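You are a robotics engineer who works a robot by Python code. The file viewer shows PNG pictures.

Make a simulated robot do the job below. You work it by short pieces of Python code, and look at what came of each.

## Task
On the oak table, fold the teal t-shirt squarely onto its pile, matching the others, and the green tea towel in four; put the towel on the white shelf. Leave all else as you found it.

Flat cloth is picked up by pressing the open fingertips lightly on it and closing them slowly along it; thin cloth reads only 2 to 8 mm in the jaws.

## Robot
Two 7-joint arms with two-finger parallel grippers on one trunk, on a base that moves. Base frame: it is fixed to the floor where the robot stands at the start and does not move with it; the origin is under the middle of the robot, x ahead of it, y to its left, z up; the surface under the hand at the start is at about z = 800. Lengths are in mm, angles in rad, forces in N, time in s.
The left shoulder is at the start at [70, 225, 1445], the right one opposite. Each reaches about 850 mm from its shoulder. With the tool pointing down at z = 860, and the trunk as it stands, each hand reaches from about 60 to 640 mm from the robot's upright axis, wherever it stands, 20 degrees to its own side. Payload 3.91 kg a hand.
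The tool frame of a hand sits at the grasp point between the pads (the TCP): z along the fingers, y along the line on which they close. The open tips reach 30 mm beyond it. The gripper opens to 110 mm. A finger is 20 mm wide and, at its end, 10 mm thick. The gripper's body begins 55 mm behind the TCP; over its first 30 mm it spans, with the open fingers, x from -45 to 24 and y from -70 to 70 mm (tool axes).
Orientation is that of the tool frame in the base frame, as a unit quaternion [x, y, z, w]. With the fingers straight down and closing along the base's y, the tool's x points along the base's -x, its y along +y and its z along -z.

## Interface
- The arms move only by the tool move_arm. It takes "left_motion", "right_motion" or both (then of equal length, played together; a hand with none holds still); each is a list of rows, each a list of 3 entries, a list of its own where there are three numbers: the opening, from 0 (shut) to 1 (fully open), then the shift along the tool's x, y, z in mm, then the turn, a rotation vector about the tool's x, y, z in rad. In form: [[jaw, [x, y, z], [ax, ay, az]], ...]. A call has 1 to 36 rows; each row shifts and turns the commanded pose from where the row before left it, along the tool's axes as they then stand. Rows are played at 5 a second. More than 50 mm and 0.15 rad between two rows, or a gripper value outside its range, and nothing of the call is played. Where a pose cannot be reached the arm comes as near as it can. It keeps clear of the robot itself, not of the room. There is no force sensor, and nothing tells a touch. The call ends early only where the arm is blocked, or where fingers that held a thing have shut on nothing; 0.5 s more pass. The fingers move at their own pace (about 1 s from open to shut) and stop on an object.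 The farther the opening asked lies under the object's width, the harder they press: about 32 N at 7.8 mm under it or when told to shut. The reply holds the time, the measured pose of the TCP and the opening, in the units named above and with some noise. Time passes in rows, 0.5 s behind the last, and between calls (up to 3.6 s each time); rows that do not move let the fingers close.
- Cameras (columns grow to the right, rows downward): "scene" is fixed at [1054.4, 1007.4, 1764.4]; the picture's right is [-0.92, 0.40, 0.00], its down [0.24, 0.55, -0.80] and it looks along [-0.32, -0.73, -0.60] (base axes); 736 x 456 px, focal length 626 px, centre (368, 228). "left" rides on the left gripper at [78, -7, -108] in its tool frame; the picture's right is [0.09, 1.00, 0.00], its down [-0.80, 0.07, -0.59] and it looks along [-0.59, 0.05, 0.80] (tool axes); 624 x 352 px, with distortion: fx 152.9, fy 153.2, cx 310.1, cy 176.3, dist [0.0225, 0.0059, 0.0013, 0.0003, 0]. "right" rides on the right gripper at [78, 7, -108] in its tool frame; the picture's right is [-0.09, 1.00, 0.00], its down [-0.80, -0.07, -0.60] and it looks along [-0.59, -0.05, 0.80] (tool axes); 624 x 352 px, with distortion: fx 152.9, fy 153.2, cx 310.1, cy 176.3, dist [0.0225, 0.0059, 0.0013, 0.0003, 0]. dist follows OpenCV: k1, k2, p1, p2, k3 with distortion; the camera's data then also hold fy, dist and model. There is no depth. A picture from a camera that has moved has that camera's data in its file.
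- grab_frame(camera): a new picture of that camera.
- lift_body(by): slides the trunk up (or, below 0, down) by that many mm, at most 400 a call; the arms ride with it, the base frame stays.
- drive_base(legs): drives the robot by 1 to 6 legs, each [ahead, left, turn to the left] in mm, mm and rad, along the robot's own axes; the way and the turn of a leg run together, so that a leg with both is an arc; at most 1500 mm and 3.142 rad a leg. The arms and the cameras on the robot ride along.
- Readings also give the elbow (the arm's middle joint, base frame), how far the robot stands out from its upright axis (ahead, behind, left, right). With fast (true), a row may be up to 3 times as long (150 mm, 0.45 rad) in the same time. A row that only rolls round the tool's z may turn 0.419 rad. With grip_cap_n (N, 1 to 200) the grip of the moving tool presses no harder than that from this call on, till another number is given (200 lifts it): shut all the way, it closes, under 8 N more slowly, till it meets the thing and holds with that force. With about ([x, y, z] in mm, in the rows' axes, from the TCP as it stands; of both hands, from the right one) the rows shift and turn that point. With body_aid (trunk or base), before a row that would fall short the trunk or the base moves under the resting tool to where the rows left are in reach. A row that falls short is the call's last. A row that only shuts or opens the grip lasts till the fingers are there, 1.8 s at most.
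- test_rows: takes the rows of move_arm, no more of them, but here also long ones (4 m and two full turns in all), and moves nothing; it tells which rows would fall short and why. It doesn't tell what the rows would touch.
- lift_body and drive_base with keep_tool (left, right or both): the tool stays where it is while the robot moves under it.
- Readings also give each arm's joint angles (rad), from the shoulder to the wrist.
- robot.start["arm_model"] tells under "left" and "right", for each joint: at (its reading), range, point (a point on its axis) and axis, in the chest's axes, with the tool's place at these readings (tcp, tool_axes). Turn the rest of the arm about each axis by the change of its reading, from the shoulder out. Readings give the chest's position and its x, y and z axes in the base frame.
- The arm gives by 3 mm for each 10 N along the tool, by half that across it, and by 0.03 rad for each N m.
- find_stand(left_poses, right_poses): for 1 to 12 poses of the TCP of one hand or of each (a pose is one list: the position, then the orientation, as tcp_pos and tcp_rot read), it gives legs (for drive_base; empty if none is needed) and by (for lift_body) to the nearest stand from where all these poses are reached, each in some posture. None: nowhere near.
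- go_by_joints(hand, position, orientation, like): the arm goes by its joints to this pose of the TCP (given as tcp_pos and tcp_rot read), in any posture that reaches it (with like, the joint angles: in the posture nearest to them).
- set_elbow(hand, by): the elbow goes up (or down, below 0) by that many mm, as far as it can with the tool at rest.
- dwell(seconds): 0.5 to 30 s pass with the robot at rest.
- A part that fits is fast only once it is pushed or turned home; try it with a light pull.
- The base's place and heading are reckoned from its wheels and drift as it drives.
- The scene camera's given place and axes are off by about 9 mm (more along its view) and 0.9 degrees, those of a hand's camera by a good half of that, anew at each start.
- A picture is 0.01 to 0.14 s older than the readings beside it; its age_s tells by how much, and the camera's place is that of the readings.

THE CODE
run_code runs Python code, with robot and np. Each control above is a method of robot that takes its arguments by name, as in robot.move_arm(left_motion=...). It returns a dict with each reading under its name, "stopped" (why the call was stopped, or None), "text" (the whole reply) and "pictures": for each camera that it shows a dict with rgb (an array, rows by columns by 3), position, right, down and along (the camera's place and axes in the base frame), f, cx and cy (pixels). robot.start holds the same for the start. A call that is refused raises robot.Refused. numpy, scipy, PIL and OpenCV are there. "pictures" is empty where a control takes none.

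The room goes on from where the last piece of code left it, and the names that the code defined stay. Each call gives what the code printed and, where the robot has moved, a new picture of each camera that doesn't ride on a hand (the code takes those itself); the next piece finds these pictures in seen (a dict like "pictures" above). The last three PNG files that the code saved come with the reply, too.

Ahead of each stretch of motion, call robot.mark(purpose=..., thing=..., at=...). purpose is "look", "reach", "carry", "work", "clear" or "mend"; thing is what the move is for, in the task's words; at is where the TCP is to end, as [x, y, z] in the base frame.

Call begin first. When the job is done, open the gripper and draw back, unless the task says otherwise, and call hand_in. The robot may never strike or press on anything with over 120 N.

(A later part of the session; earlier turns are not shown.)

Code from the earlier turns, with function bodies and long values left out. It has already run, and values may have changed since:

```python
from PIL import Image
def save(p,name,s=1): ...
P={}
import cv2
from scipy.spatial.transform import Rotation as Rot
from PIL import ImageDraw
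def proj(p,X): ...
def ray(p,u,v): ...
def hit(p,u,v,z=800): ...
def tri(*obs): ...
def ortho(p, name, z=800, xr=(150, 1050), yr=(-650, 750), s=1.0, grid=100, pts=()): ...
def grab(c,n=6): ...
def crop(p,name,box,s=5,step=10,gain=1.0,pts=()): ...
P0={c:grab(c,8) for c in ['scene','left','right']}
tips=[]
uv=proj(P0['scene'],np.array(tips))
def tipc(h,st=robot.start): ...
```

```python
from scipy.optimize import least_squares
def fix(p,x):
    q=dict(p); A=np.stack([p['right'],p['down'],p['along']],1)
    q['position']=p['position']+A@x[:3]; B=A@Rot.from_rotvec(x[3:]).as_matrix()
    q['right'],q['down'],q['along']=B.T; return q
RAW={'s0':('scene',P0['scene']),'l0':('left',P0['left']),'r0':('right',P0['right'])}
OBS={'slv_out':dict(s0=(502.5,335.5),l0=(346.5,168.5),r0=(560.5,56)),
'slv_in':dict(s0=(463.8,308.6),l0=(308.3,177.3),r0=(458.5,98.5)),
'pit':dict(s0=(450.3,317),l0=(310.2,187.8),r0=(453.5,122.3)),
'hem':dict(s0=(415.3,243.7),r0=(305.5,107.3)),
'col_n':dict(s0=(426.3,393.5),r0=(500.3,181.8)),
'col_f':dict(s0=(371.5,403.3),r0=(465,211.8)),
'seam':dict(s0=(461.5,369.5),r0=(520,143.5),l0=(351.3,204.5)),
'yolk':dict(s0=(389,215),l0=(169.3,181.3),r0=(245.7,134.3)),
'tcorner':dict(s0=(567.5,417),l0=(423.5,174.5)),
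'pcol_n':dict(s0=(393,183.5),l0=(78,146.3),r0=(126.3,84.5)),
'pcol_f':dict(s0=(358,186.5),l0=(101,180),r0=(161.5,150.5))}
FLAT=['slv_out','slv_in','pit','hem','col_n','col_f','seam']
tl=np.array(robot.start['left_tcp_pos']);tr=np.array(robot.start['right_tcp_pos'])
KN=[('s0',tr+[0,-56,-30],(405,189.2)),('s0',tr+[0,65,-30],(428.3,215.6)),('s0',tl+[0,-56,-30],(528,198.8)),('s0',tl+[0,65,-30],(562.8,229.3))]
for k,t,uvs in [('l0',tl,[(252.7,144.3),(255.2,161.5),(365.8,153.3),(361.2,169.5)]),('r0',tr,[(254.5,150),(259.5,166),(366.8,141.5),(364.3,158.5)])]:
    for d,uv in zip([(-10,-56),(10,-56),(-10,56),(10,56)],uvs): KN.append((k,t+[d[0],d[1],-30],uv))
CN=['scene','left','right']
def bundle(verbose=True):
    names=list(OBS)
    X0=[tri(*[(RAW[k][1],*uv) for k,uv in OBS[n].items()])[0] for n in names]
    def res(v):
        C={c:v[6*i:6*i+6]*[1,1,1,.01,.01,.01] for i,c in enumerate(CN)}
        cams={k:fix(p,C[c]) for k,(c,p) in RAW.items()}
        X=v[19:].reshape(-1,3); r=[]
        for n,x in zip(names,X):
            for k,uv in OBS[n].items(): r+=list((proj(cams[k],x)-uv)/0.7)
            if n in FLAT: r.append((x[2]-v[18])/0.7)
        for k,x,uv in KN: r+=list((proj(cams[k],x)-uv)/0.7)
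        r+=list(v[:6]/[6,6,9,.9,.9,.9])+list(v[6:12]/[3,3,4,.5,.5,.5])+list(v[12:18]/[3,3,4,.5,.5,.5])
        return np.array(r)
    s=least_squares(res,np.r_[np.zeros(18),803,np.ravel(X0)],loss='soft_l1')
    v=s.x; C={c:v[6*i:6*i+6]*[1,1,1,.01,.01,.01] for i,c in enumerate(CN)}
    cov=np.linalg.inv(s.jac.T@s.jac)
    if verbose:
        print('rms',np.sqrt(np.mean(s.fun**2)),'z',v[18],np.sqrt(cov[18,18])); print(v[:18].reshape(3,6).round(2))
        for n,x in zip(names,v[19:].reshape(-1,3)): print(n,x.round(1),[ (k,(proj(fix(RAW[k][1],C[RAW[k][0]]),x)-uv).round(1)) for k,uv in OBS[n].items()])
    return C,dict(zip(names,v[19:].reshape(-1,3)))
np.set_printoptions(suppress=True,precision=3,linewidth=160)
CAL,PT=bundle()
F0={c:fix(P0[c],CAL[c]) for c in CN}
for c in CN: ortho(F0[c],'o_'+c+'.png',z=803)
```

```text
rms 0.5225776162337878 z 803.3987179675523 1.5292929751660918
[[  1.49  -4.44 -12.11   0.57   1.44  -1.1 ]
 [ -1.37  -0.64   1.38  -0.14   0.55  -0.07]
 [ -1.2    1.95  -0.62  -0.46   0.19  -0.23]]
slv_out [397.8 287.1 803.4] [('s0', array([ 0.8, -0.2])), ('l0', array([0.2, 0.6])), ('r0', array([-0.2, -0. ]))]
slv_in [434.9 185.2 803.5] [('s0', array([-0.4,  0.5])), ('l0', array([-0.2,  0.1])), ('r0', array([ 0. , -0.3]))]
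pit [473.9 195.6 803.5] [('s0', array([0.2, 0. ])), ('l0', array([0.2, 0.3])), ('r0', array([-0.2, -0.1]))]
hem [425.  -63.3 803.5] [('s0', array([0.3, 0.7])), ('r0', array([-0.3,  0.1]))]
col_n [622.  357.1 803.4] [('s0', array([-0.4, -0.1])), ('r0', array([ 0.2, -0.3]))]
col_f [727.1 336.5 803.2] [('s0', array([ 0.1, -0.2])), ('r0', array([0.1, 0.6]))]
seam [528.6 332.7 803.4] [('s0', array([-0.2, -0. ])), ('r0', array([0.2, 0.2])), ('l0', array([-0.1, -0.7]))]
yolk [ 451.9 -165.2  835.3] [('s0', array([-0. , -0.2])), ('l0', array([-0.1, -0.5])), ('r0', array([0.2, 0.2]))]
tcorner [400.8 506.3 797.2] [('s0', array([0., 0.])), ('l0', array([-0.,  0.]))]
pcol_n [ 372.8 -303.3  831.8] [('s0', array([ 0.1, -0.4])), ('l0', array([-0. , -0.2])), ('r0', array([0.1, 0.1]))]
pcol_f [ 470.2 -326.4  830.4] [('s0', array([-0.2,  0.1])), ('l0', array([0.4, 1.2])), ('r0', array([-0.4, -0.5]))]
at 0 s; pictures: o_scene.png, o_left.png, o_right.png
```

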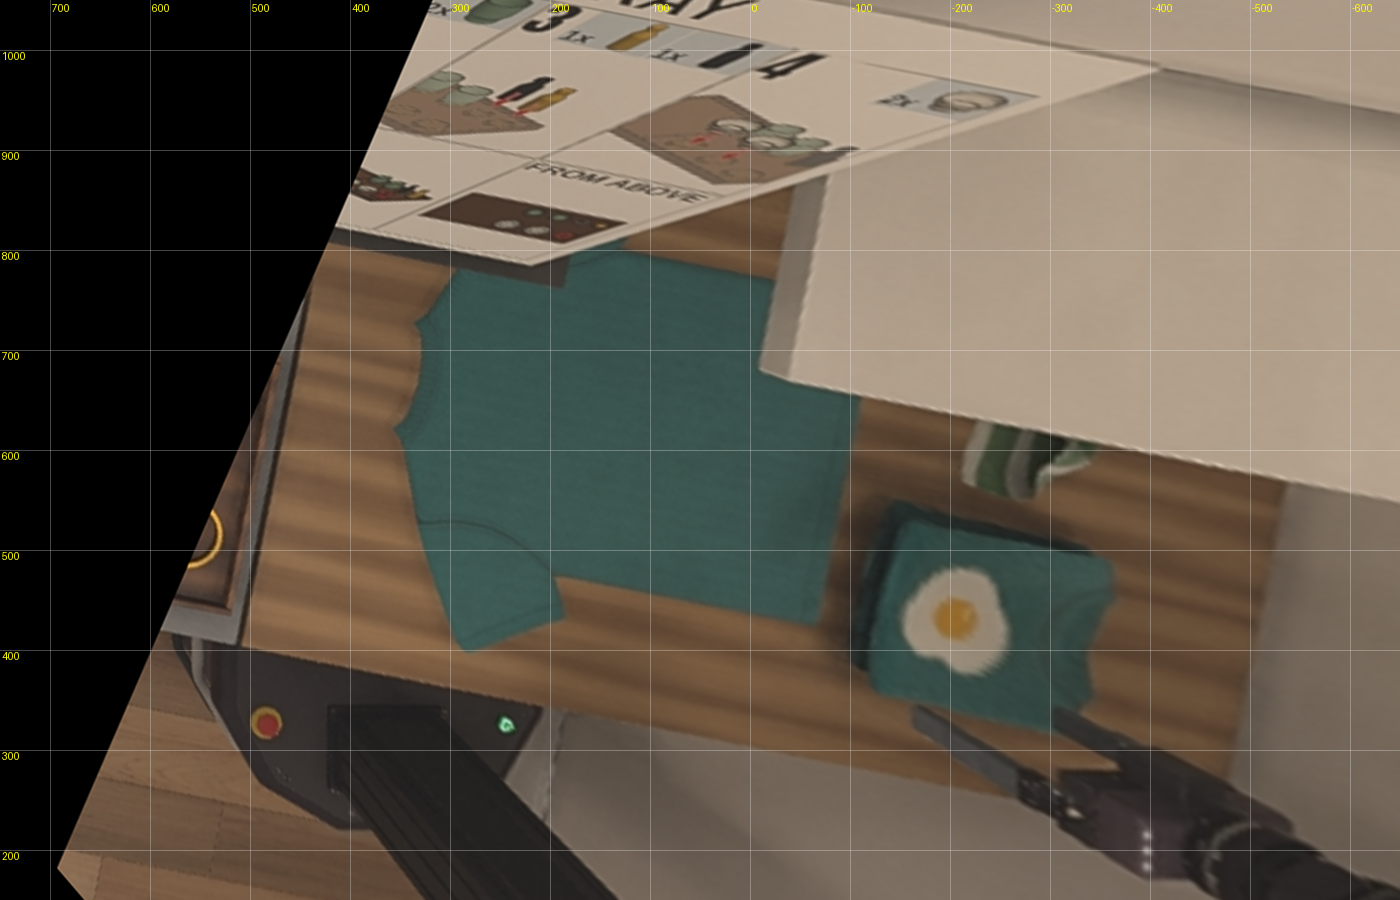

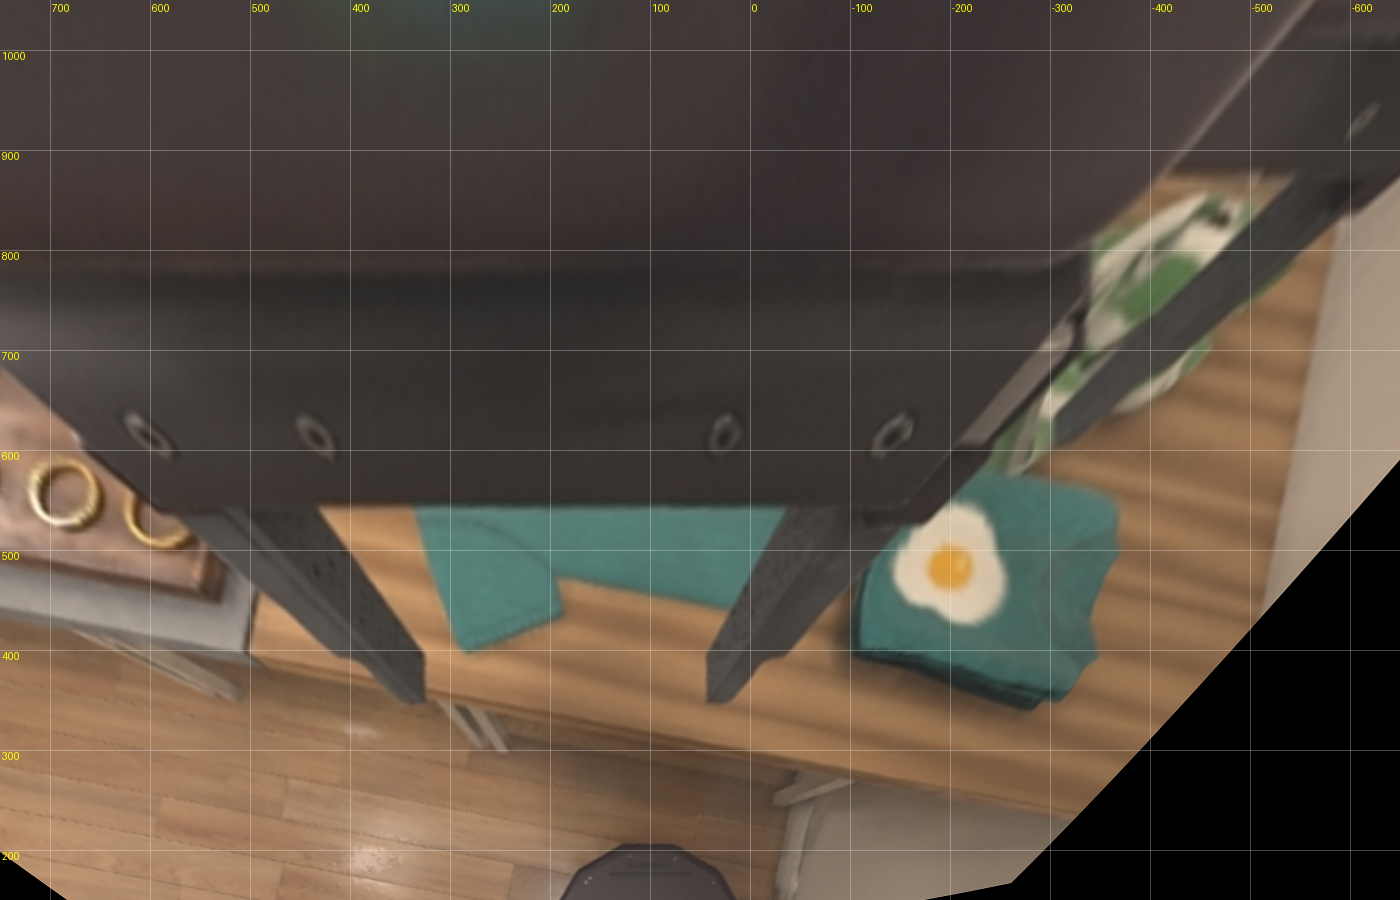

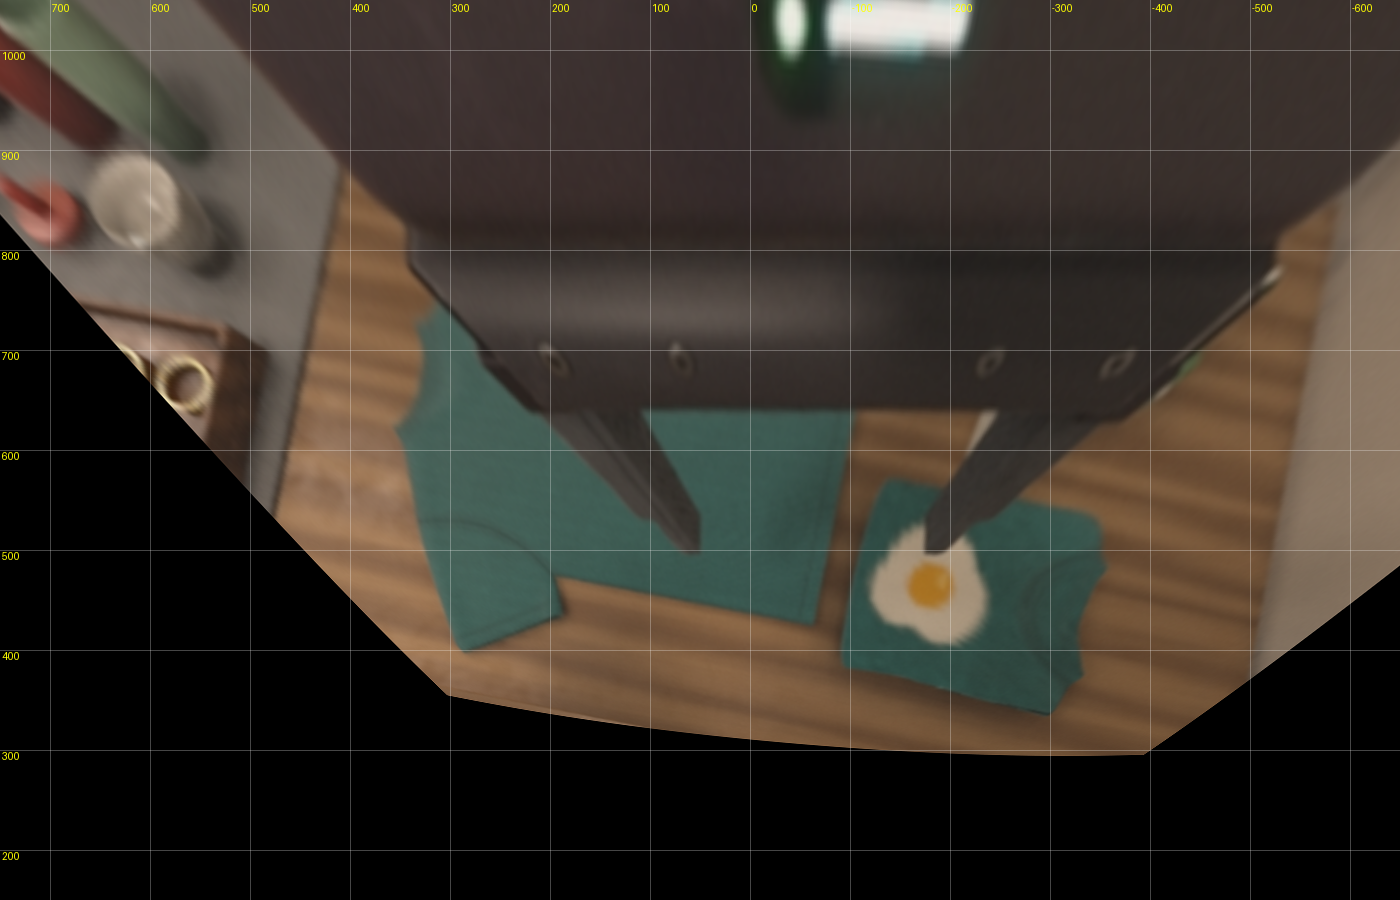

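```python
S=F0['scene']
a=hit(S,567.5,417,800); b=hit(S,437,190,800); print(a,b,np.degrees(np.arctan2(a[0]-b[0],a[1]-b[1])))
a=PT['pit'];b=PT['hem'];print(np.degrees(np.arctan2(a[0]-b[0],a[1]-b[1])))
a=PT['col_f']-PT['col_n'];print(np.degrees(np.arctan2(-a[1],a[0])))
TH=-np.radians(10.6)
U=np.array([np.cos(TH),np.sin(TH),0]);W=np.array([-np.sin(TH),np.cos(TH),0]);Z=np.array([0,0,1.])
def T(X): X=np.asarray(X,float); return np.stack([X@U,X@W,X[...,2]],-1)
def B(u,w,z): return u*U+w*W+z*Z
for n in PT: print(n,T(PT[n]).round(1))
print('far edge',T(hit(S,289.5,290,803)),T(hit(S,298,339.5,803)))
print('hem',T(hit(S,324,255.5,803)))
print('table right',T(hit(S,301,165.5,800)),T(hit(S,398,156,800)))
print('table front',T(hit(S,437,190,800)),T(hit(S,567.5,417,800)))
crop(P0['scene'],'a.png',(130,90,360,310),5,gain=1.0)
for z in (950,1000,1050,1100,1150,1200,1250):
    print(z,[T(hit(S,*q,z)).round(0) for q in [(170,147),(291.5,136.3),(328,275),(240,288)]])
```

```text
[402.663 507.653 800.   ] [ 249.717 -267.062  800.   ] 11.167857660031288
10.698529579518512
11.136079324689845
slv_out [338.2 355.3 803.4]
slv_in [393.4 262.  803.5]
pit [429.9 279.4 803.5]
hem [429.4  16.  803.5]
col_n [545.7 465.5 803.4]
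col_f [652.8 464.5 803.2]
seam [458.3 424.3 803.4]
yolk [474.6 -79.2 835.3]
tcorner [300.8 571.4 797.2]
pcol_n [ 422.2 -229.5  831.8]
pcol_f [ 522.2 -234.4  830.4]
far edge [761.515 116.435 803.   ] [764.831 272.664 803.   ]
hem [662.24   10.064 803.   ]
table right [ 653.057 -429.559  800.   ] [ 351.756 -424.78   800.   ]
table front [ 294.582 -216.569  800.   ] [302.409 573.061 800.   ]
950 [array([1008., -345.,  950.]), array([ 686., -339.,  950.]), array([694., 251., 950.]), array([868., 253., 950.])]
1000 [array([ 998., -252., 1000.]), array([ 696., -246., 1000.]), array([ 704.,  308., 1000.]), array([ 867.,  310., 1000.])]
1050 [array([ 989., -158., 1050.]), array([ 706., -153., 1050.]), array([ 713.,  365., 1050.]), array([ 866.,  366., 1050.])]
1100 [array([ 979.,  -65., 1100.]), array([ 716.,  -61., 1100.]), array([ 723.,  422., 1100.]), array([ 865.,  423., 1100.])]
1150 [array([ 970.,   28., 1150.]), array([ 726.,   32., 1150.]), array([ 732.,  479., 1150.]), array([ 864.,  480., 1150.])]
1200 [array([ 960.,  121., 1200.]), array([ 736.,  125., 1200.]), array([ 742.,  536., 1200.]), array([ 863.,  537., 1200.])]
1250 [array([ 951.,  214., 1250.]), array([ 746.,  217., 1250.]), array([ 751.,  593., 1250.]), array([ 862.,  594., 1250.])]
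at 0 s; pictures: a.png
```

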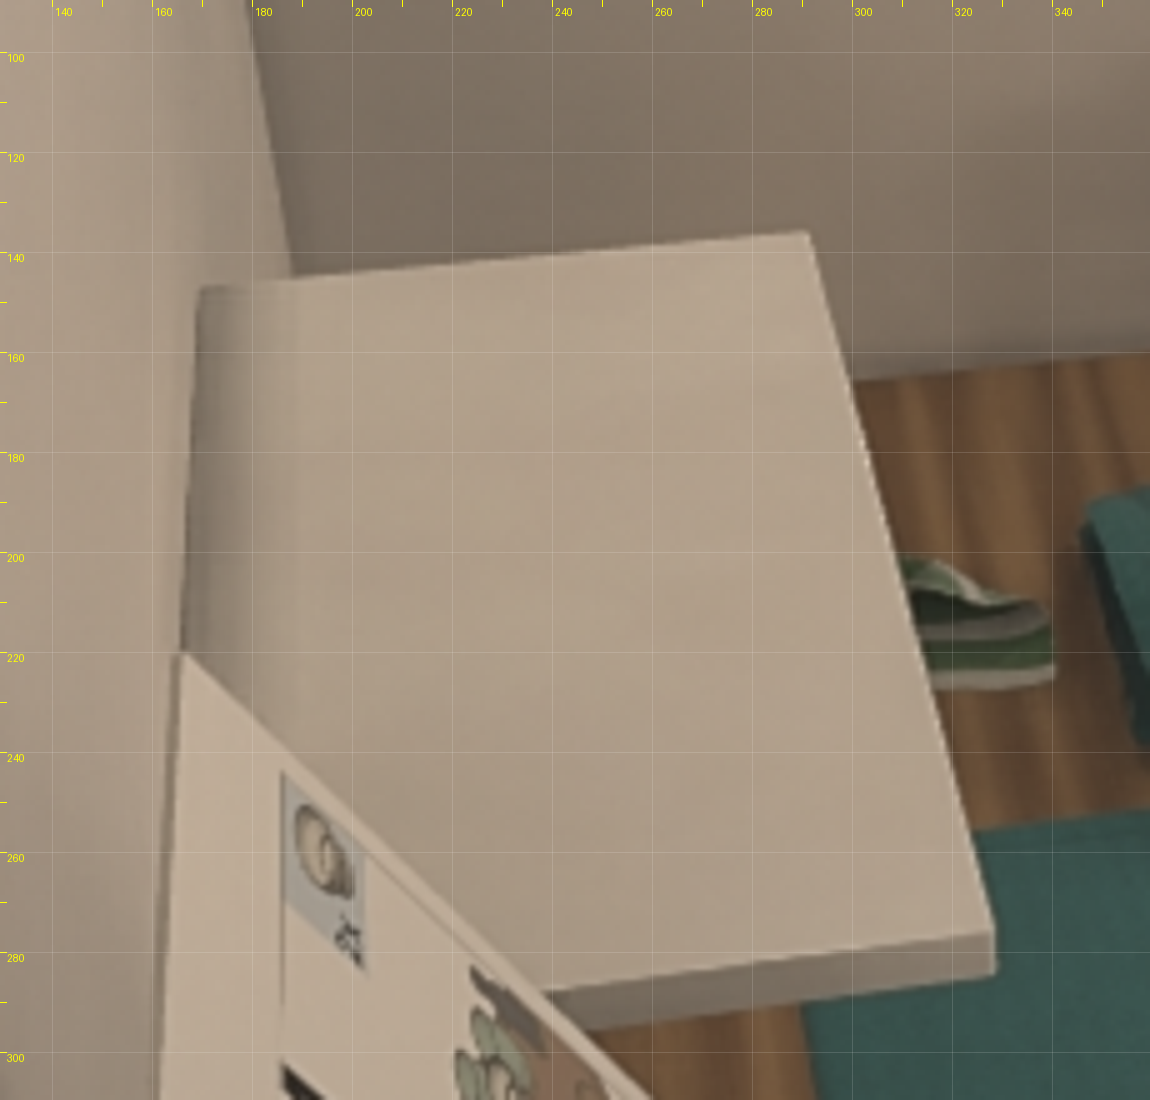

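```python
TH=-np.radians(11.1)
U=np.array([np.cos(TH),np.sin(TH),0]);W=np.array([-np.sin(TH),np.cos(TH),0])
def hitplane(p,u,v,n,c):
    d=ray(p,u,v); return p['position']+d*(c-p['position']@n)/(d@n)
print(T(S['position']))
for w in (-425,-435,-450): print(w,T(hitplane(S,188,144,W,w)),T(hitplane(S,179,90,W,w)))
print('table right',T(hit(S,301,165.5,800)),T(hit(S,398,156,800)))
print('table front',T(hit(S,437,190,800)),T(hit(S,567.5,417,800)))
for n in PT: print(n,T(PT[n]).round(1))
print('far edge',T(hit(S,289.5,290,803)),T(hit(S,298,339.5,803)))
for z in (950,1000,1050,1100,1150):
    print(z,[T(hit(S,*q,z)).round(0) for q in [(169.5,147),(166,218),(291,136),(328.5,275.5),(240,287.8)]], T(hitplane(S,328.5,284.5,U,T(hit(S,328.5,275.5,z))[0])))
crop(P0['left'],'a.png',(0,130,310,352),4,gain=1.3)
crop(P0['left'],'b.png',(400,130,624,352),4,gain=1.3)
crop(P0['right'],'c.png',(0,70,624,352),2,gain=1.3)
```

```text
[ 840.812 1198.717 1775.226]
-425 [ 970.819 -425.     906.229] [ 969.747 -425.    1068.576]
-435 [ 971.619 -435.     900.877] [ 970.541 -435.    1064.224]
-450 [ 972.82  -450.     892.849] [ 971.732 -450.    1057.696]
table right [ 656.781 -423.844  800.   ] [ 355.45  -421.694  800.   ]
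table front [ 296.461 -213.99   800.   ] [297.396 575.678 800.   ]
slv_out [335.1 358.3 803.4]
slv_in [391.1 265.4 803.5]
pit [427.4 283.1 803.5]
hem [429.3  19.7 803.5]
col_n [541.6 470.2 803.4]
col_f [648.8 470.1 803.2]
seam [454.6 428.3 803.4]
yolk [475.2 -75.1 835.3]
tcorner [295.8 574.  797.2]
pcol_n [ 424.2 -225.8  831.8]
pcol_f [ 524.2 -229.8  830.4]
far edge [760.47  123.076 803.   ] [762.422 279.328 803.   ]
950 [array([1012., -336.,  950.]), array([1012.,   -8.,  950.]), array([ 690., -335.,  950.]), array([691., 259., 950.]), array([866., 260., 950.])] [691.049 255.893 923.244]
1000 [array([1001., -243., 1000.]), array([1002.,   65., 1000.]), array([ 699., -242., 1000.]), array([ 700.,  316., 1000.]), array([ 864.,  317., 1000.])] [700.123 313.018 974.865]
1050 [array([ 991., -150., 1050.]), array([ 991.,  138., 1050.]), array([ 708., -149., 1050.]), array([ 709.,  373., 1050.]), array([ 863.,  373., 1050.])] [ 709.197  370.143 1026.486]
1100 [array([ 981.,  -57., 1100.]), array([ 981.,  211., 1100.]), array([ 717.,  -56., 1100.]), array([ 718.,  430., 1100.]), array([ 861.,  430., 1100.])] [ 718.271  427.268 1078.107]
1150 [array([ 970.,   36., 1150.]), array([ 971.,  285., 1150.]), array([ 726.,   37., 1150.]), array([ 727.,  487., 1150.]), array([ 860.,  487., 1150.])] [ 727.345  484.394 1129.729]
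at 0 s; pictures: a.png, b.png, c.png
```

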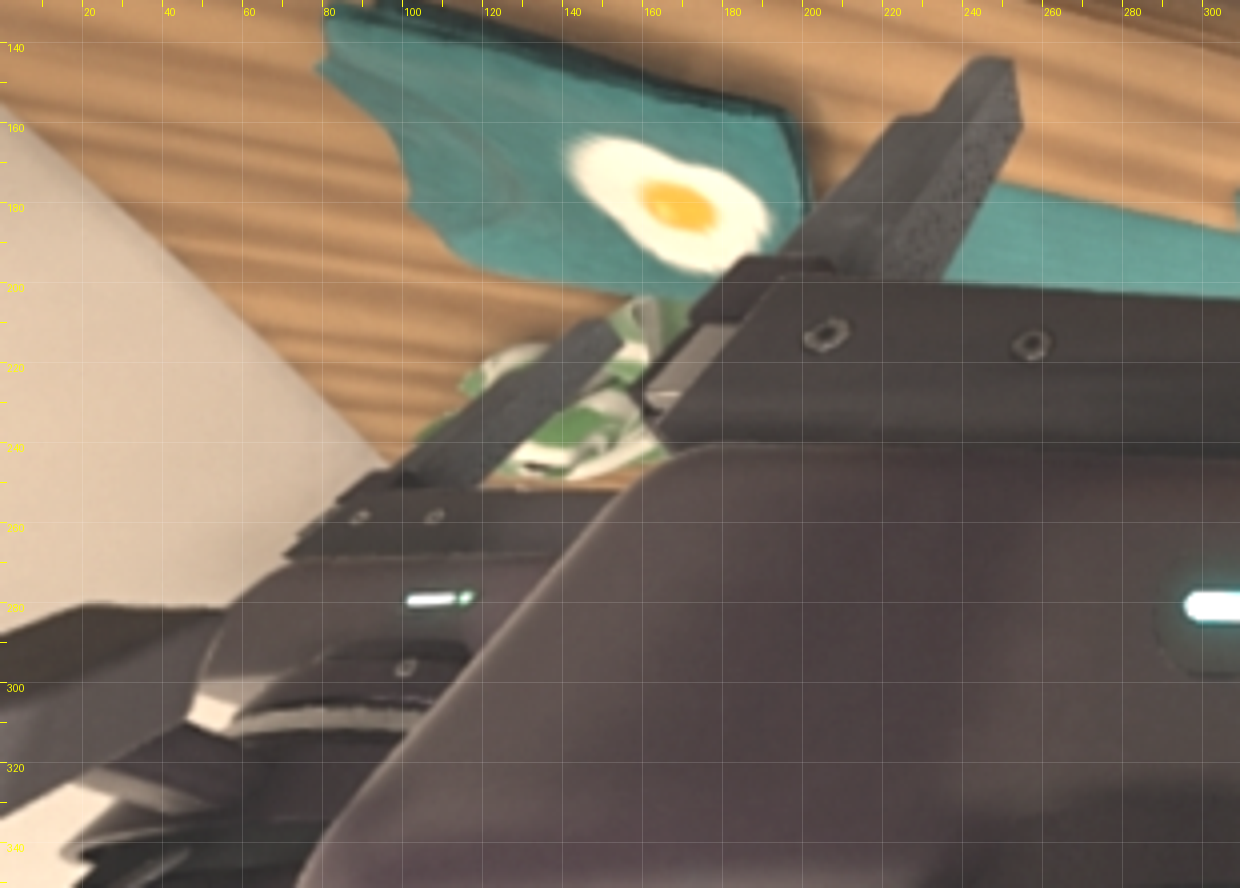

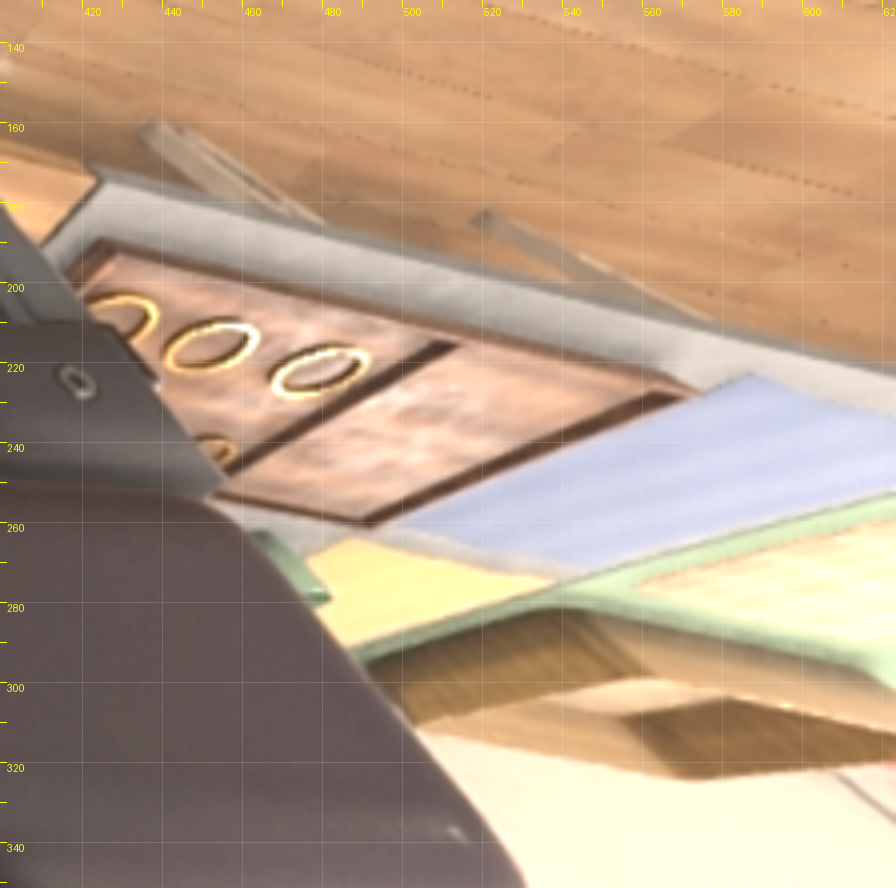

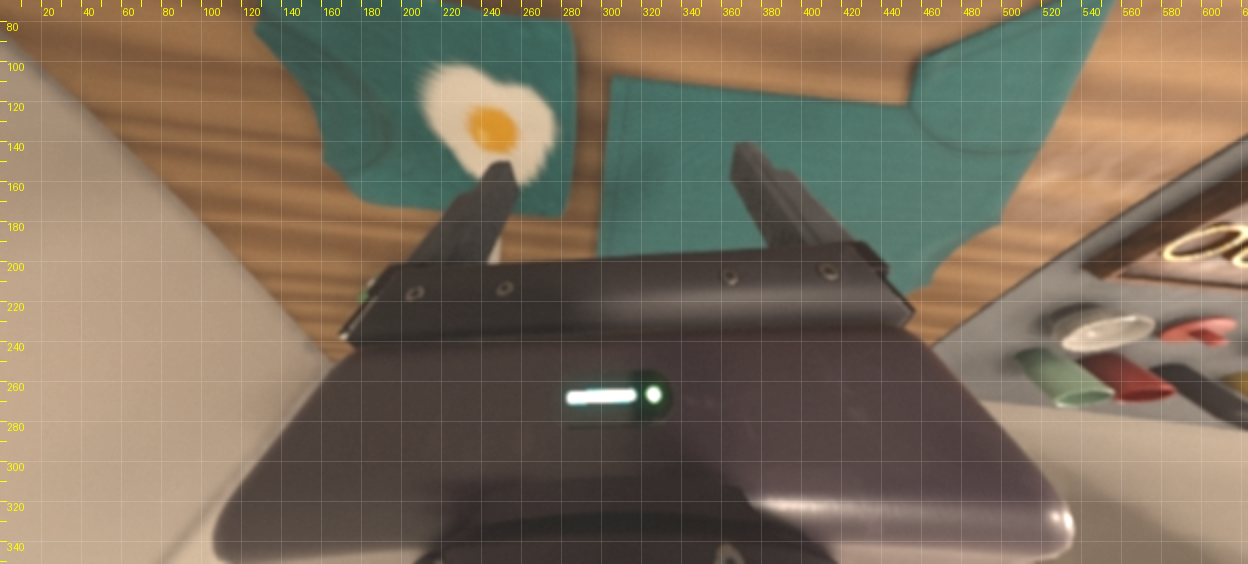

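```python
def tortho(p,name=None,z=803,ur=(250,1000),wr=(-450,620),s=1.2,grid=50,pts=(),gain=1.3,lines=()):
    us=np.arange(ur[1],ur[0],-1/s); ws=np.arange(wr[1],wr[0],-1/s)
    Wg,Ug=np.meshgrid(ws,us)
    X=Ug[...,None]*U+Wg[...,None]*W+z*Z
    uv=proj(p,X).astype(np.float32)
    im=cv2.remap(np.clip(p['rgb']*float(gain),0,255).astype(np.uint8),uv[...,0],uv[...,1],cv2.INTER_CUBIC)
    im=Image.fromarray(im); d=ImageDraw.Draw(im,'RGBA')
    if grid:
        for x in range(int(np.ceil(ur[0]/grid))*grid,int(ur[1]),grid):
            v=(ur[1]-x)*s; d.line([(0,v),(im.width,v)],fill=(255,255,255,45)); d.text((2,v),str(x),fill=(255,255,0))
        for y in range(int(np.ceil(wr[0]/grid))*grid,int(wr[1]),grid):
            u=(wr[1]-y)*s; d.line([(u,0),(u,im.height)],fill=(255,255,255,45)); d.text((u+2,2),str(y),fill=(255,255,0))
    for q in pts:
        u=(wr[1]-q[1])*s; v=(ur[1]-q[0])*s; d.ellipse([u-3,v-3,u+3,v+3],outline=(255,0,0))
    for L in lines: d.line([((wr[1]-q[1])*s,(ur[1]-q[0])*s) for q in L],fill=(255,0,0,160))
    if name: im.save(name)
    return im
def side(ims,name):
    o=Image.new('RGB',(sum(i.width for i in ims),max(i.height for i in ims)));x=0
    for i in ims: o.paste(i,(x,0)); x+=i.width
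    o.save(name)
side([tortho(F0[c],None,832,(340,620),(-280,40),1.7,gain=1.5) for c in CN],'a.png')
tortho(F0['scene'],'b.png')
for z in (200,250,300): print(z,[hit(S,*q,z).round(0) for q in [(531,335),(564,373),(596,361),(592,394),(520,312.5)]])
print([hitplane(S,*q,np.array([0,1.,0]),y).round(0) for q in [(610,192),(650,187)] for y in (50,70)])
print(robot.find_stand(left_poses=[list(B(234,360,850))+[0,1,0,0],list(B(715,360,830))+[0,1,0,0]],right_poses=[list(B(319,60,850))+[0,1,0,0],list(B(630,60,830))+[0,1,0,0]]))
```

```text
200 [array([-100., -128.,  200.]), array([-98.,  54., 200.]), array([-229.,   54.,  200.]), array([-125.,  157.,  200.]), array([-130., -235.,  200.])]
250 [array([-63., -92., 250.]), array([-61.,  84., 250.]), array([-188.,   85.,  250.]), array([-88., 184., 250.]), array([ -92., -195.,  250.])]
300 [array([-27., -55., 300.]), array([-25., 115., 300.]), array([-147.,  115.,  300.]), array([-51., 211., 300.]), array([ -54., -156.,  300.])]
[array([-68.,  50., 906.]), array([-45.,  70., 924.]), array([-210.,   50.,  886.]), array([-183.,   70.,  904.])]
{'stopped': None, 'text': 'legs: [[225.0, 75.0, 0.0], [0.0, 0.0, -0.262]]\nby: -100.0', 'legs': [[225.0, 75.0, 0.0], [0.0, 0.0, -0.262]], 'by': -100.0, 'pictures': {}}
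at 0 s; pictures: scene, a.png, b.png
```

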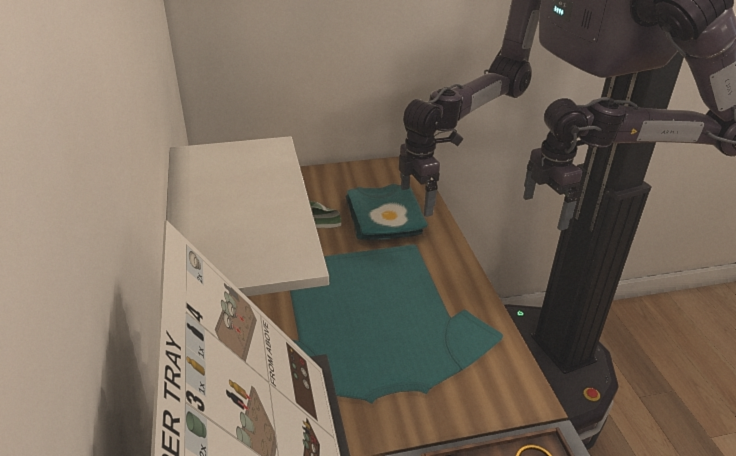

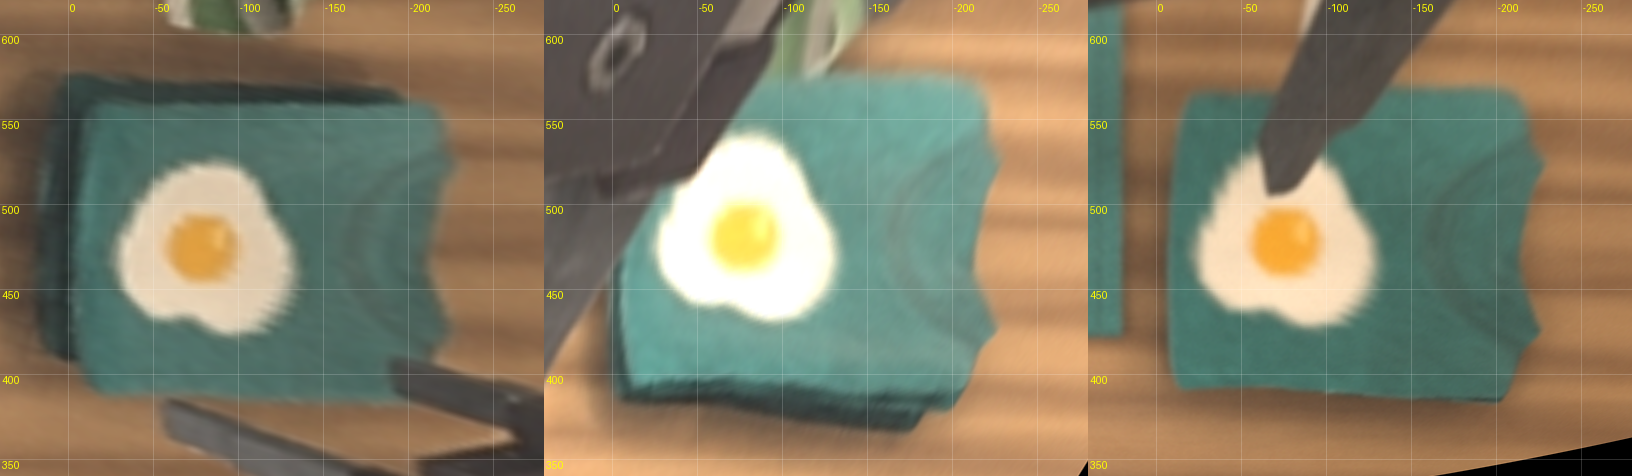

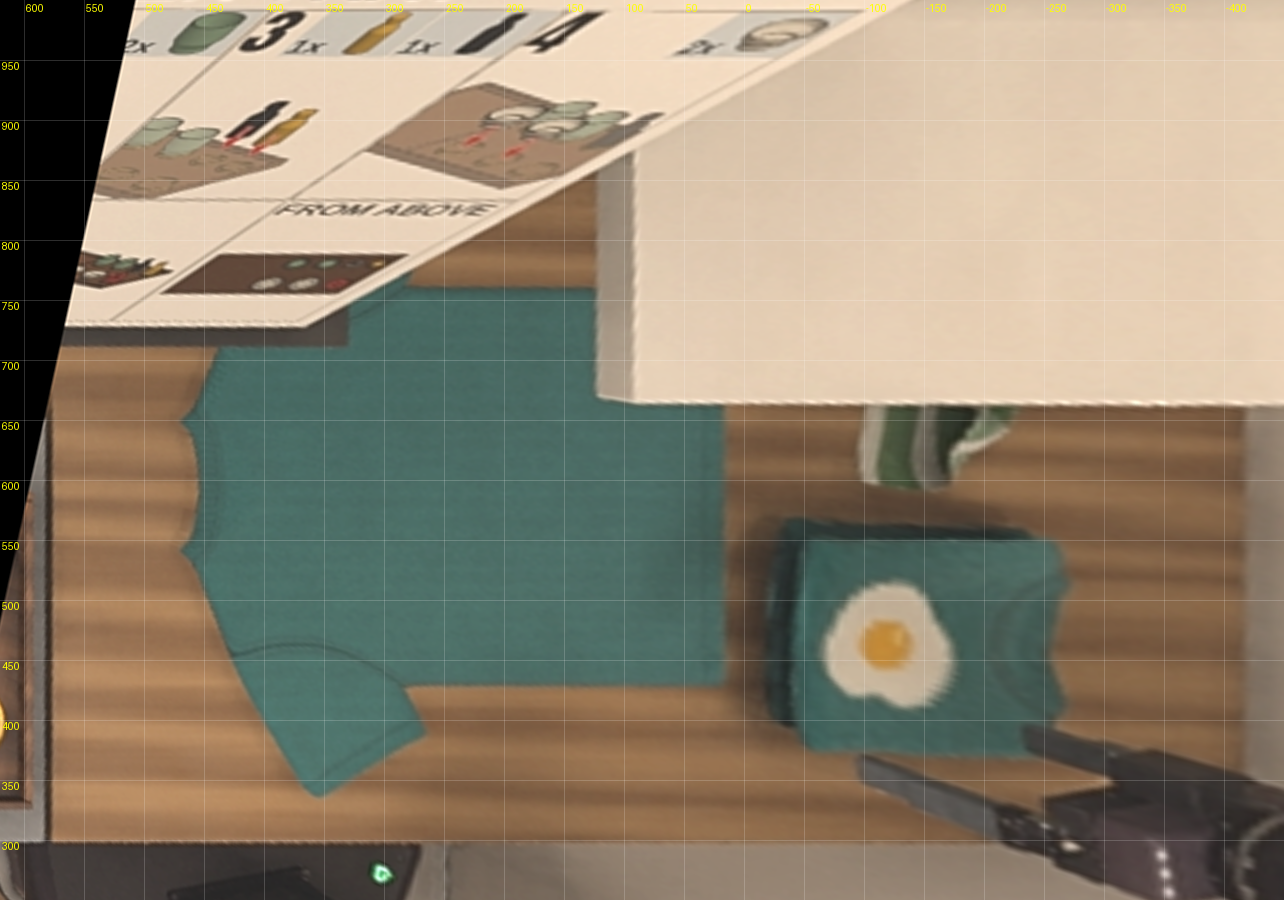

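```python
AM=robot.start['arm_model']
def fk(h,q,cp,cR):
    m=AM[h]; R=np.eye(3); t=np.zeros(3); pts=[]; axs=[]
    for i in range(7):
        p=np.array(m['point'][i]); a=np.array(m['axis'][i]); a=a/np.linalg.norm(a)
        pts.append(R@p+t); axs.append(R@a)
        Ri=Rot.from_rotvec(a*(q[i]-m['at'][i])).as_matrix()
        t=t+R@(p-Ri@p); R=R@Ri
    tcp=R@np.array(m['tcp'])+t; Rt=R@np.array(m['tool_axes']).T
    return cp+cR@tcp, cR@Rt, cp+np.array(pts)@cR.T, np.array(axs)@cR.T
def ik(h,q,p,R,cp,cR,it=30):
    q=np.array(q,float); rg=np.array(AM[h]['range'])
    for k in range(it):
        t,Rt,pts,axs=fk(h,q,cp,cR)
        e=np.r_[(p-t)/200,Rot.from_matrix(R@Rt.T).as_rotvec()]
        if np.linalg.norm(e)<1e-3: break
        J=np.r_[np.cross(axs,t-pts).T/200,axs.T]
        wt=np.clip(np.minimum(q-rg[:,0],rg[:,1]-q)/0.3,0.1,1)
        dq=wt*(J.T@np.linalg.solve((J*wt)@J.T+1e-3*np.eye(6),e))
        dq*=min(1,0.3/np.abs(dq).max()); q=np.clip(q+dq,rg[:,0]+.02,rg[:,1]-.02)
    return q,np.linalg.norm(e[:3])*200,np.linalg.norm(e[3:]),pts
def Rz(a): return Rot.from_rotvec([0,0,a]).as_matrix()
def ori(yaw=0,tilt=0,roll=0):
    # table-frame yaw (deg), tilt>0: fingers point away from the camera side; roll about tool x
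    R0=np.stack([-U,W,-Z],1)
    return Rz(np.radians(yaw))@R0@Rot.from_rotvec([0,-np.radians(tilt),0]).as_matrix()@Rot.from_rotvec([np.radians(roll),0,0]).as_matrix()
print(T(ori(0,40)[:,2]))
def tipose(u,w,z,yaw=0,tilt=0,roll=0):
    # pose whose fingertip centre is over (u,w), with the lowest tip edge at height z
    R=ori(yaw,tilt,roll); c=B(u,w,z+10*abs(R[2,0]))
    return c-30*R[:,2],R
def stand(u,w,hd,drop):
    cR=Rz(TH+np.radians(hd)); return B(u,w,1444.8-drop)+cR@[3,0,0],cR
SH=np.array([[722,975],[25,490],[1120,1152]])
def dshelf(X):
    t=T(X); return np.linalg.norm(np.maximum(0,np.maximum(SH[:,0]-t,t-SH[:,1])),axis=-1)
def clear(pts):
    segs=[(pts[1],pts[3]),(pts[3],pts[4]),(pts[4],pts[5]),(pts[5],pts[6])]
    X=np.concatenate([np.linspace(a,b,12) for a,b in segs])
    return dshelf(X).min()-52, T(X)[:,1].min()+425-55
def sim(h,poses,st,q=None,show=True):
    q=AM[h]['at'] if q is None else q; cp,cR=st
    t,R,_,_=fk(h,q,cp,cR)
    for p1,R1 in poses:
        n=8; mc=1e9; rv=Rot.from_matrix(R1@R.T).as_rotvec()
        for s in np.linspace(0,1,n+1)[1:]:
            q,ep,er,pts=ik(h,q,t+(p1-t)*s,Rot.from_rotvec(rv*s).as_matrix()@R,cp,cR); mc=min(mc,clear(pts)[0])
        t,R=p1,R1
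        if show: print(h,T(p1).round(0),'q',q.round(2),'err %.0f %.2f'%(ep,er),'elb',T(pts[3]).round(0),'wr',T(pts[5]).round(0),'shelf %.0f'%mc)
    return q
for st in [(40,200,0,60),(90,200,0,100)]:
    print(st); s=stand(*st)
    sim('left',[tipose(360,332,800,31,35),tipose(241,350,810,31,35),tipose(388,350,930,0,0),tipose(530,350,812,-31,-35)],s)
    sim('right',[tipose(440,55,800,0,35),tipose(321,75,810,0,35),tipose(388,75,865,0,0),tipose(450,75,812,0,-35)],s)
for st in [(200,200,0,100),(220,200,0,150)]:
    print(st); s=stand(*st)
    sim('left',[tipose(560,350,900,0,-20),tipose(711,350,800,31,-25),tipose(640,350,860,15,-10),tipose(564,350,900,0,10),tipose(420,350,815,-31,45)],s)
    sim('right',[tipose(631,75,800,0,-25),tipose(564,75,865,0,10),tipose(500,75,812,0,45)],s)
```

```text
[ 0.643  0.    -0.766]
(40, 200, 0, 60)
left [345. 323. 830.] q [ 0.56  0.56 -1.96  1.72  0.71 -1.45  1.7 ] err 0 0.00 elb [ 244.  568. 1158.] wr [252. 267. 986.] shelf 381
left [226. 341. 840.] q [ 0.78  0.39 -2.55  1.88  0.77 -1.67  2.16] err 0 0.00 elb [ 298.  527. 1174.] wr [133. 285. 996.] shelf 374
left [388. 350. 960.] q [-0.3   0.01 -0.18  2.08 -0.19 -1.79  0.36] err 0 0.00 elb [  41.  425. 1093.] wr [ 388.  350. 1150.] shelf 282
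left [545. 341. 842.] q [ 0.89 -0.18 -0.31  0.1  -0.17 -1.58 -0.08] err 6 0.01 elb [ 345.  358. 1209.] wr [ 631.  287. 1003.] shelf 96
right [423.  55. 830.] q [-0.25  0.49 -0.75  1.74  0.41 -0.77  0.53] err 0 0.00 elb [  59. -155. 1118.] wr [314.  55. 986.] shelf 214
right [304.  75. 840.] q [-0.45  0.56 -0.95  1.89  0.79 -0.67  0.37] err 0 0.00 elb [   6. -170. 1143.] wr [195.  75. 996.] shelf 378
right [388.  75. 895.] q [-0.27  0.1  -0.35  1.89  0.05 -1.61  0.31] err 0 0.00 elb [  50.  -49. 1091.] wr [ 388.   75. 1085.] shelf 284
right [467.  75. 842.] q [ 0.39 -0.14 -0.1   0.89  0.02 -1.89  0.15] err 0 0.00 elb [ 241.   18. 1118.] wr [576.  75. 998.] shelf 138
(90, 200, 0, 100)
left [345. 323. 830.] q [ 0.75  0.59 -2.15  1.96  0.31 -1.62  2.21] err 0 0.00 elb [ 328.  577. 1148.] wr [252. 267. 986.] shelf 340
left [226. 341. 840.] q [ 0.8   0.41 -2.52  2.06  0.28 -1.81  2.63] err 0 0.00 elb [ 350.  532. 1138.] wr [133. 285. 996.] shelf 322
left [388. 350. 960.] q [-0.29  0.4  -0.54  2.29  0.58 -1.89  0.08] err 0 0.00 elb [  98.  530. 1071.] wr [ 388.  350. 1150.] shelf 282
left [545. 341. 842.] q [ 0.45 -0.06 -0.36  0.94 -0.04 -1.98 -0.18] err 0 0.00 elb [ 308.  400. 1084.] wr [638. 285. 998.] shelf 96
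right [423.  55. 830.] q [-0.25  0.69 -0.96  1.95  0.62 -0.86  0.57] err 0 0.00 elb [ 112. -203. 1107.] wr [314.  55. 986.] shelf 177
right [304.  75. 840.] q [-0.43  0.68 -1.2   2.04  1.08 -0.68  0.3 ] err 0 0.00 elb [  66. -200. 1119.] wr [195.  75. 996.] shelf 378
right [388.  75. 895.] q [-0.36  0.26 -0.51  2.12  0.36 -1.69  0.21] err 0 0.00 elb [  74.  -94. 1065.] wr [ 388.   75. 1085.] shelf 284
right [467.  75. 842.] q [ 0.15 -0.13 -0.13  1.3   0.   -1.99  0.18] err 16 0.09 elb [ 225.   15. 1054.] wr [576.  75. 999.] shelf 138
(200, 200, 0, 100)
left [570. 350. 932.] q [-0.02 -0.06 -0.16  1.82  0.   -1.99  0.17] err 32 0.17 elb [ 285.  404. 1046.] wr [ 636.  350. 1113.] shelf 35
left [722. 357. 831.] q [ 0.56 -0.13  0.15  0.8   0.13 -1.73  0.39] err 0 0.00 elb [ 445.  387. 1103.] wr [ 791.  398. 1004.] shelf 4
left [645. 351. 891.] q [ 0.1  -0.07 -0.13  1.6   0.05 -1.87  0.35] err 0 0.00 elb [ 320.  402. 1050.] wr [ 677.  360. 1078.] shelf 7
left [559. 350. 931.] q [-0.34  0.16 -0.28  2.16 -0.03 -1.63  0.35] err 0 0.00 elb [ 190.  467. 1059.] wr [ 526.  350. 1118.] shelf 21
left [402. 361. 843.] q [-1.08  0.56 -0.24  2.1   0.02 -0.15  0.06] err 0 0.00 elb [  52.  579. 1208.] wr [287. 430. 978.] shelf 174
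right [644.  75. 831.] q [ 0.29 -0.12 -0.13  1.15 -0.01 -1.88  0.19] err 0 0.00 elb [ 374.   13. 1066.] wr [ 724.   75. 1004.] shelf 37
right [559.  75. 896.] q [-0.29  0.22 -0.41  2.05  0.03 -1.54  0.43] err 0 0.00 elb [ 203.  -83. 1058.] wr [ 526.   75. 1083.] shelf 49
right [479.  75. 840.] q [-0.01  0.72 -1.55  1.92  1.21 -0.72  0.5 ] err 0 0.00 elb [ 269. -207. 1105.] wr [344.  75. 975.] shelf 173
(220, 200, 0, 150)
left [570. 350. 932.] q [-0.03 -0.06 -0.18  2.    0.   -1.99  0.19] err 63 0.34 elb [302. 403. 996.] wr [ 636.  351. 1120.] shelf 34
left [722. 357. 831.] q [ 0.43 -0.16  0.13  1.13  0.06 -1.93  0.46] err 0 0.00 elb [ 432.  381. 1034.] wr [ 791.  398. 1004.] shelf 0
left [645. 351. 891.] q [ 0.06 -0.08 -0.12  1.78 -0.01 -1.99  0.4 ] err 5 0.03 elb [328. 398. 998.] wr [ 677.  360. 1078.] shelf 7
left [559. 350. 931.] q [-0.37  0.13 -0.26  2.32 -0.12 -1.77  0.41] err 0 0.00 elb [ 200.  459. 1011.] wr [ 526.  350. 1118.] shelf 21
left [402. 361. 843.] q [-1.13  0.93 -0.46  2.27  0.39 -0.19  0.2 ] err 0 0.00 elb [ 130.  660. 1200.] wr [287. 430. 978.] shelf 174
right [644.  75. 831.] q [ 0.2  -0.12 -0.15  1.4   0.   -1.99  0.19] err 11 0.06 elb [ 369.   12. 1007.] wr [ 724.   75. 1004.] shelf 58
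right [559.  75. 896.] q [-0.33  0.24 -0.41  2.22 -0.   -1.67  0.48] err 0 0.00 elb [ 213.  -90. 1011.] wr [ 526.   75. 1083.] shelf 49
right [479.  75. 840.] q [ 1.22  0.36 -2.55  2.19 -0.47 -1.63  2.93] err 0 0.00 elb [ 552. -122. 1183.] wr [344.  75. 975.] shelf 173
at 0 s; pictures: none, as the robot has not moved
```

```python
for st in [(75,200,0,90),(85,190,0,70)]:
    print(st); s=stand(*st)
    q=sim('left',[tipose(375,325,880,25,25),tipose(375,325,800,25,28),tipose(259,345,810,20,5),tipose(388,345,910,0,-10),tipose(515,345,812,-25,-30),tipose(693,345,800,-25,0),tipose(564,345,900,0,10),tipose(437,345,815,25,45)],s)
    q=sim('right',[tipose(445,55,800,0,30),tipose(326,90,810,0,15),tipose(388,90,855,0,-5),tipose(450,90,812,0,-27),tipose(626,75,800,0,-15),tipose(564,75,865,0,10),tipose(500,75,812,0,45)],s)
```

```text
(75, 200, 0, 90)
left [364. 320. 911.] q [ 0.27  0.82 -1.37  2.21  0.03 -1.55  1.81] err 0 0.00 elb [ 209.  631. 1146.] wr [ 291.  286. 1084.] shelf 346
left [362. 319. 831.] q [ 0.54  0.72 -1.77  1.95  0.05 -1.42  2.06] err 0 0.00 elb [ 265.  608. 1150.] wr [281. 281. 999.] shelf 370
left [257. 344. 841.] q [-0.33  0.82 -0.82  2.15 -0.53 -1.25  1.93] err 0 0.00 elb [  90.  634. 1147.] wr [ 241.  338. 1030.] shelf 404
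left [393. 345. 941.] q [-0.3  -0.15 -0.09  2.08 -0.39 -1.99  0.43] err 2 0.01 elb [  77.  377. 1066.] wr [ 426.  345. 1128.] shelf 244
left [529. 339. 843.] q [ 0.39 -0.06 -0.28  1.01 -0.08 -1.92 -0.08] err 0 0.00 elb [ 278.  400. 1087.] wr [ 615.  299. 1008.] shelf 103
left [693. 345. 830.] q [ 0.73 -0.08 -0.13  0.53 -0.1  -1.27 -0.19] err 0 0.00 elb [ 360.  399. 1146.] wr [ 693.  345. 1020.] shelf 52
left [559. 345. 931.] q [ 0.05  0.04 -0.26  1.75  0.1  -1.63  0.16] err 0 0.00 elb [ 181.  430. 1057.] wr [ 526.  345. 1118.] shelf 49
left [418. 336. 843.] q [ 0.02  0.43 -1.35  1.69  1.45 -0.92  0.45] err 0 0.00 elb [ 156.  531. 1075.] wr [296. 279. 978.] shelf 172
right [430.  55. 831.] q [-0.3   0.56 -0.73  1.91  0.39 -0.94  0.55] err 0 0.00 elb [  82. -173. 1100.] wr [335.  55. 996.] shelf 185
right [318.  90. 842.] q [-0.38  0.59 -0.92  2.07  0.56 -1.19  0.5 ] err 0 0.00 elb [  62. -180. 1111.] wr [ 269.   90. 1025.] shelf 354
right [391.  90. 886.] q [-0.28  0.14 -0.45  1.97  0.22 -1.74  0.25] err 0 0.00 elb [  80.  -58. 1063.] wr [ 407.   90. 1075.] shelf 266
right [464.  90. 843.] q [ 0.13 -0.1  -0.25  1.34  0.17 -1.95  0.1 ] err 0 0.00 elb [ 203.    8. 1062.] wr [ 550.   90. 1013.] shelf 151
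right [634.  75. 832.] q [ 0.69 -0.15 -0.1   0.58  0.11 -1.53  0.06] err 0 0.00 elb [ 349.   20. 1139.] wr [ 683.   75. 1015.] shelf 60
right [559.  75. 896.] q [ 0.06  0.03 -0.34  1.65  0.23 -1.53  0.11] err 0 0.00 elb [ 183.  -28. 1057.] wr [ 526.   75. 1083.] shelf 59
right [479.  75. 840.] q [-0.34  0.32 -0.65  1.79  0.56 -0.61  0.23] err 0 0.00 elb [  64. -109. 1078.] wr [344.  75. 975.] shelf 173
(85, 190, 0, 70)
left [364. 320. 911.] q [ 0.36  0.86 -1.54  2.17  0.14 -1.49  1.81] err 0 0.00 elb [ 232.  628. 1178.] wr [ 291.  286. 1084.] shelf 337
left [362. 319. 831.] q [ 0.56  0.72 -1.87  1.9   0.21 -1.37  1.99] err 0 0.00 elb [ 277.  597. 1170.] wr [281. 281. 999.] shelf 370
left [257. 344. 841.] q [-0.14  0.92 -1.07  2.1  -0.46 -1.16  2.04] err 0 0.00 elb [ 139.  642. 1180.] wr [ 241.  338. 1030.] shelf 404
left [393. 345. 941.] q [ 1.01  0.78 -1.54  1.95 -1.45 -0.34  2.72] err 0 0.00 elb [ 348.  611. 1254.] wr [ 426.  345. 1128.] shelf 212
left [529. 339. 843.] q [ 1.08 -0.2  -2.36  0.26 -1.44  0.56  1.67] err 0 0.00 elb [ 405.  342. 1225.] wr [ 615.  299. 1008.] shelf 57
left [693. 345. 830.] q [ 1.13 -0.11 -2.55  0.24 -0.67  0.71  2.1 ] err 27 0.10 elb [ 413.  364. 1228.] wr [ 691.  336. 1023.] shelf 28
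left [559. 345. 931.] q [ 1.41  0.62 -1.98  1.66 -0.98 -0.32  2.57] err 0 0.00 elb [ 405.  574. 1328.] wr [ 526.  345. 1118.] shelf 18
left [418. 336. 843.] q [ 0.89  0.5  -2.1   1.77 -0.62 -1.52  2.98] err 0 0.00 elb [ 359.  544. 1197.] wr [296. 279. 978.] shelf 165
right [430.  55. 831.] q [-0.27  0.55 -0.81  1.84  0.44 -0.9   0.57] err 0 0.00 elb [  98. -180. 1117.] wr [335.  55. 996.] shelf 173
right [318.  90. 842.] q [-0.36  0.57 -0.97  2.    0.6  -1.14  0.5 ] err 0 0.00 elb [  73. -183. 1126.] wr [ 269.   90. 1025.] shelf 354
right [391.  90. 886.] q [-0.3   0.14 -0.48  1.93  0.21 -1.68  0.29] err 0 0.00 elb [  85.  -68. 1084.] wr [ 407.   90. 1075.] shelf 266
right [464.  90. 843.] q [ 0.11 -0.11 -0.25  1.3   0.15 -1.89  0.13] err 0 0.00 elb [ 208.    3. 1081.] wr [ 550.   90. 1013.] shelf 151
right [634.  75. 832.] q [ 0.68 -0.16 -0.1   0.52  0.09 -1.47  0.1 ] err 0 0.00 elb [ 358.   14. 1159.] wr [ 683.   75. 1015.] shelf 60
right [559.  75. 896.] q [ 0.04  0.03 -0.37  1.62  0.22 -1.48  0.15] err 0 0.00 elb [ 185.  -38. 1076.] wr [ 526.   75. 1083.] shelf 59
right [479.  75. 840.] q [-0.32  0.32 -0.71  1.72  0.6  -0.56  0.27] err 0 0.00 elb [  79. -119. 1096.] wr [344.  75. 975.] shelf 173
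at 0 s; pictures: none, as the robot has not moved
```

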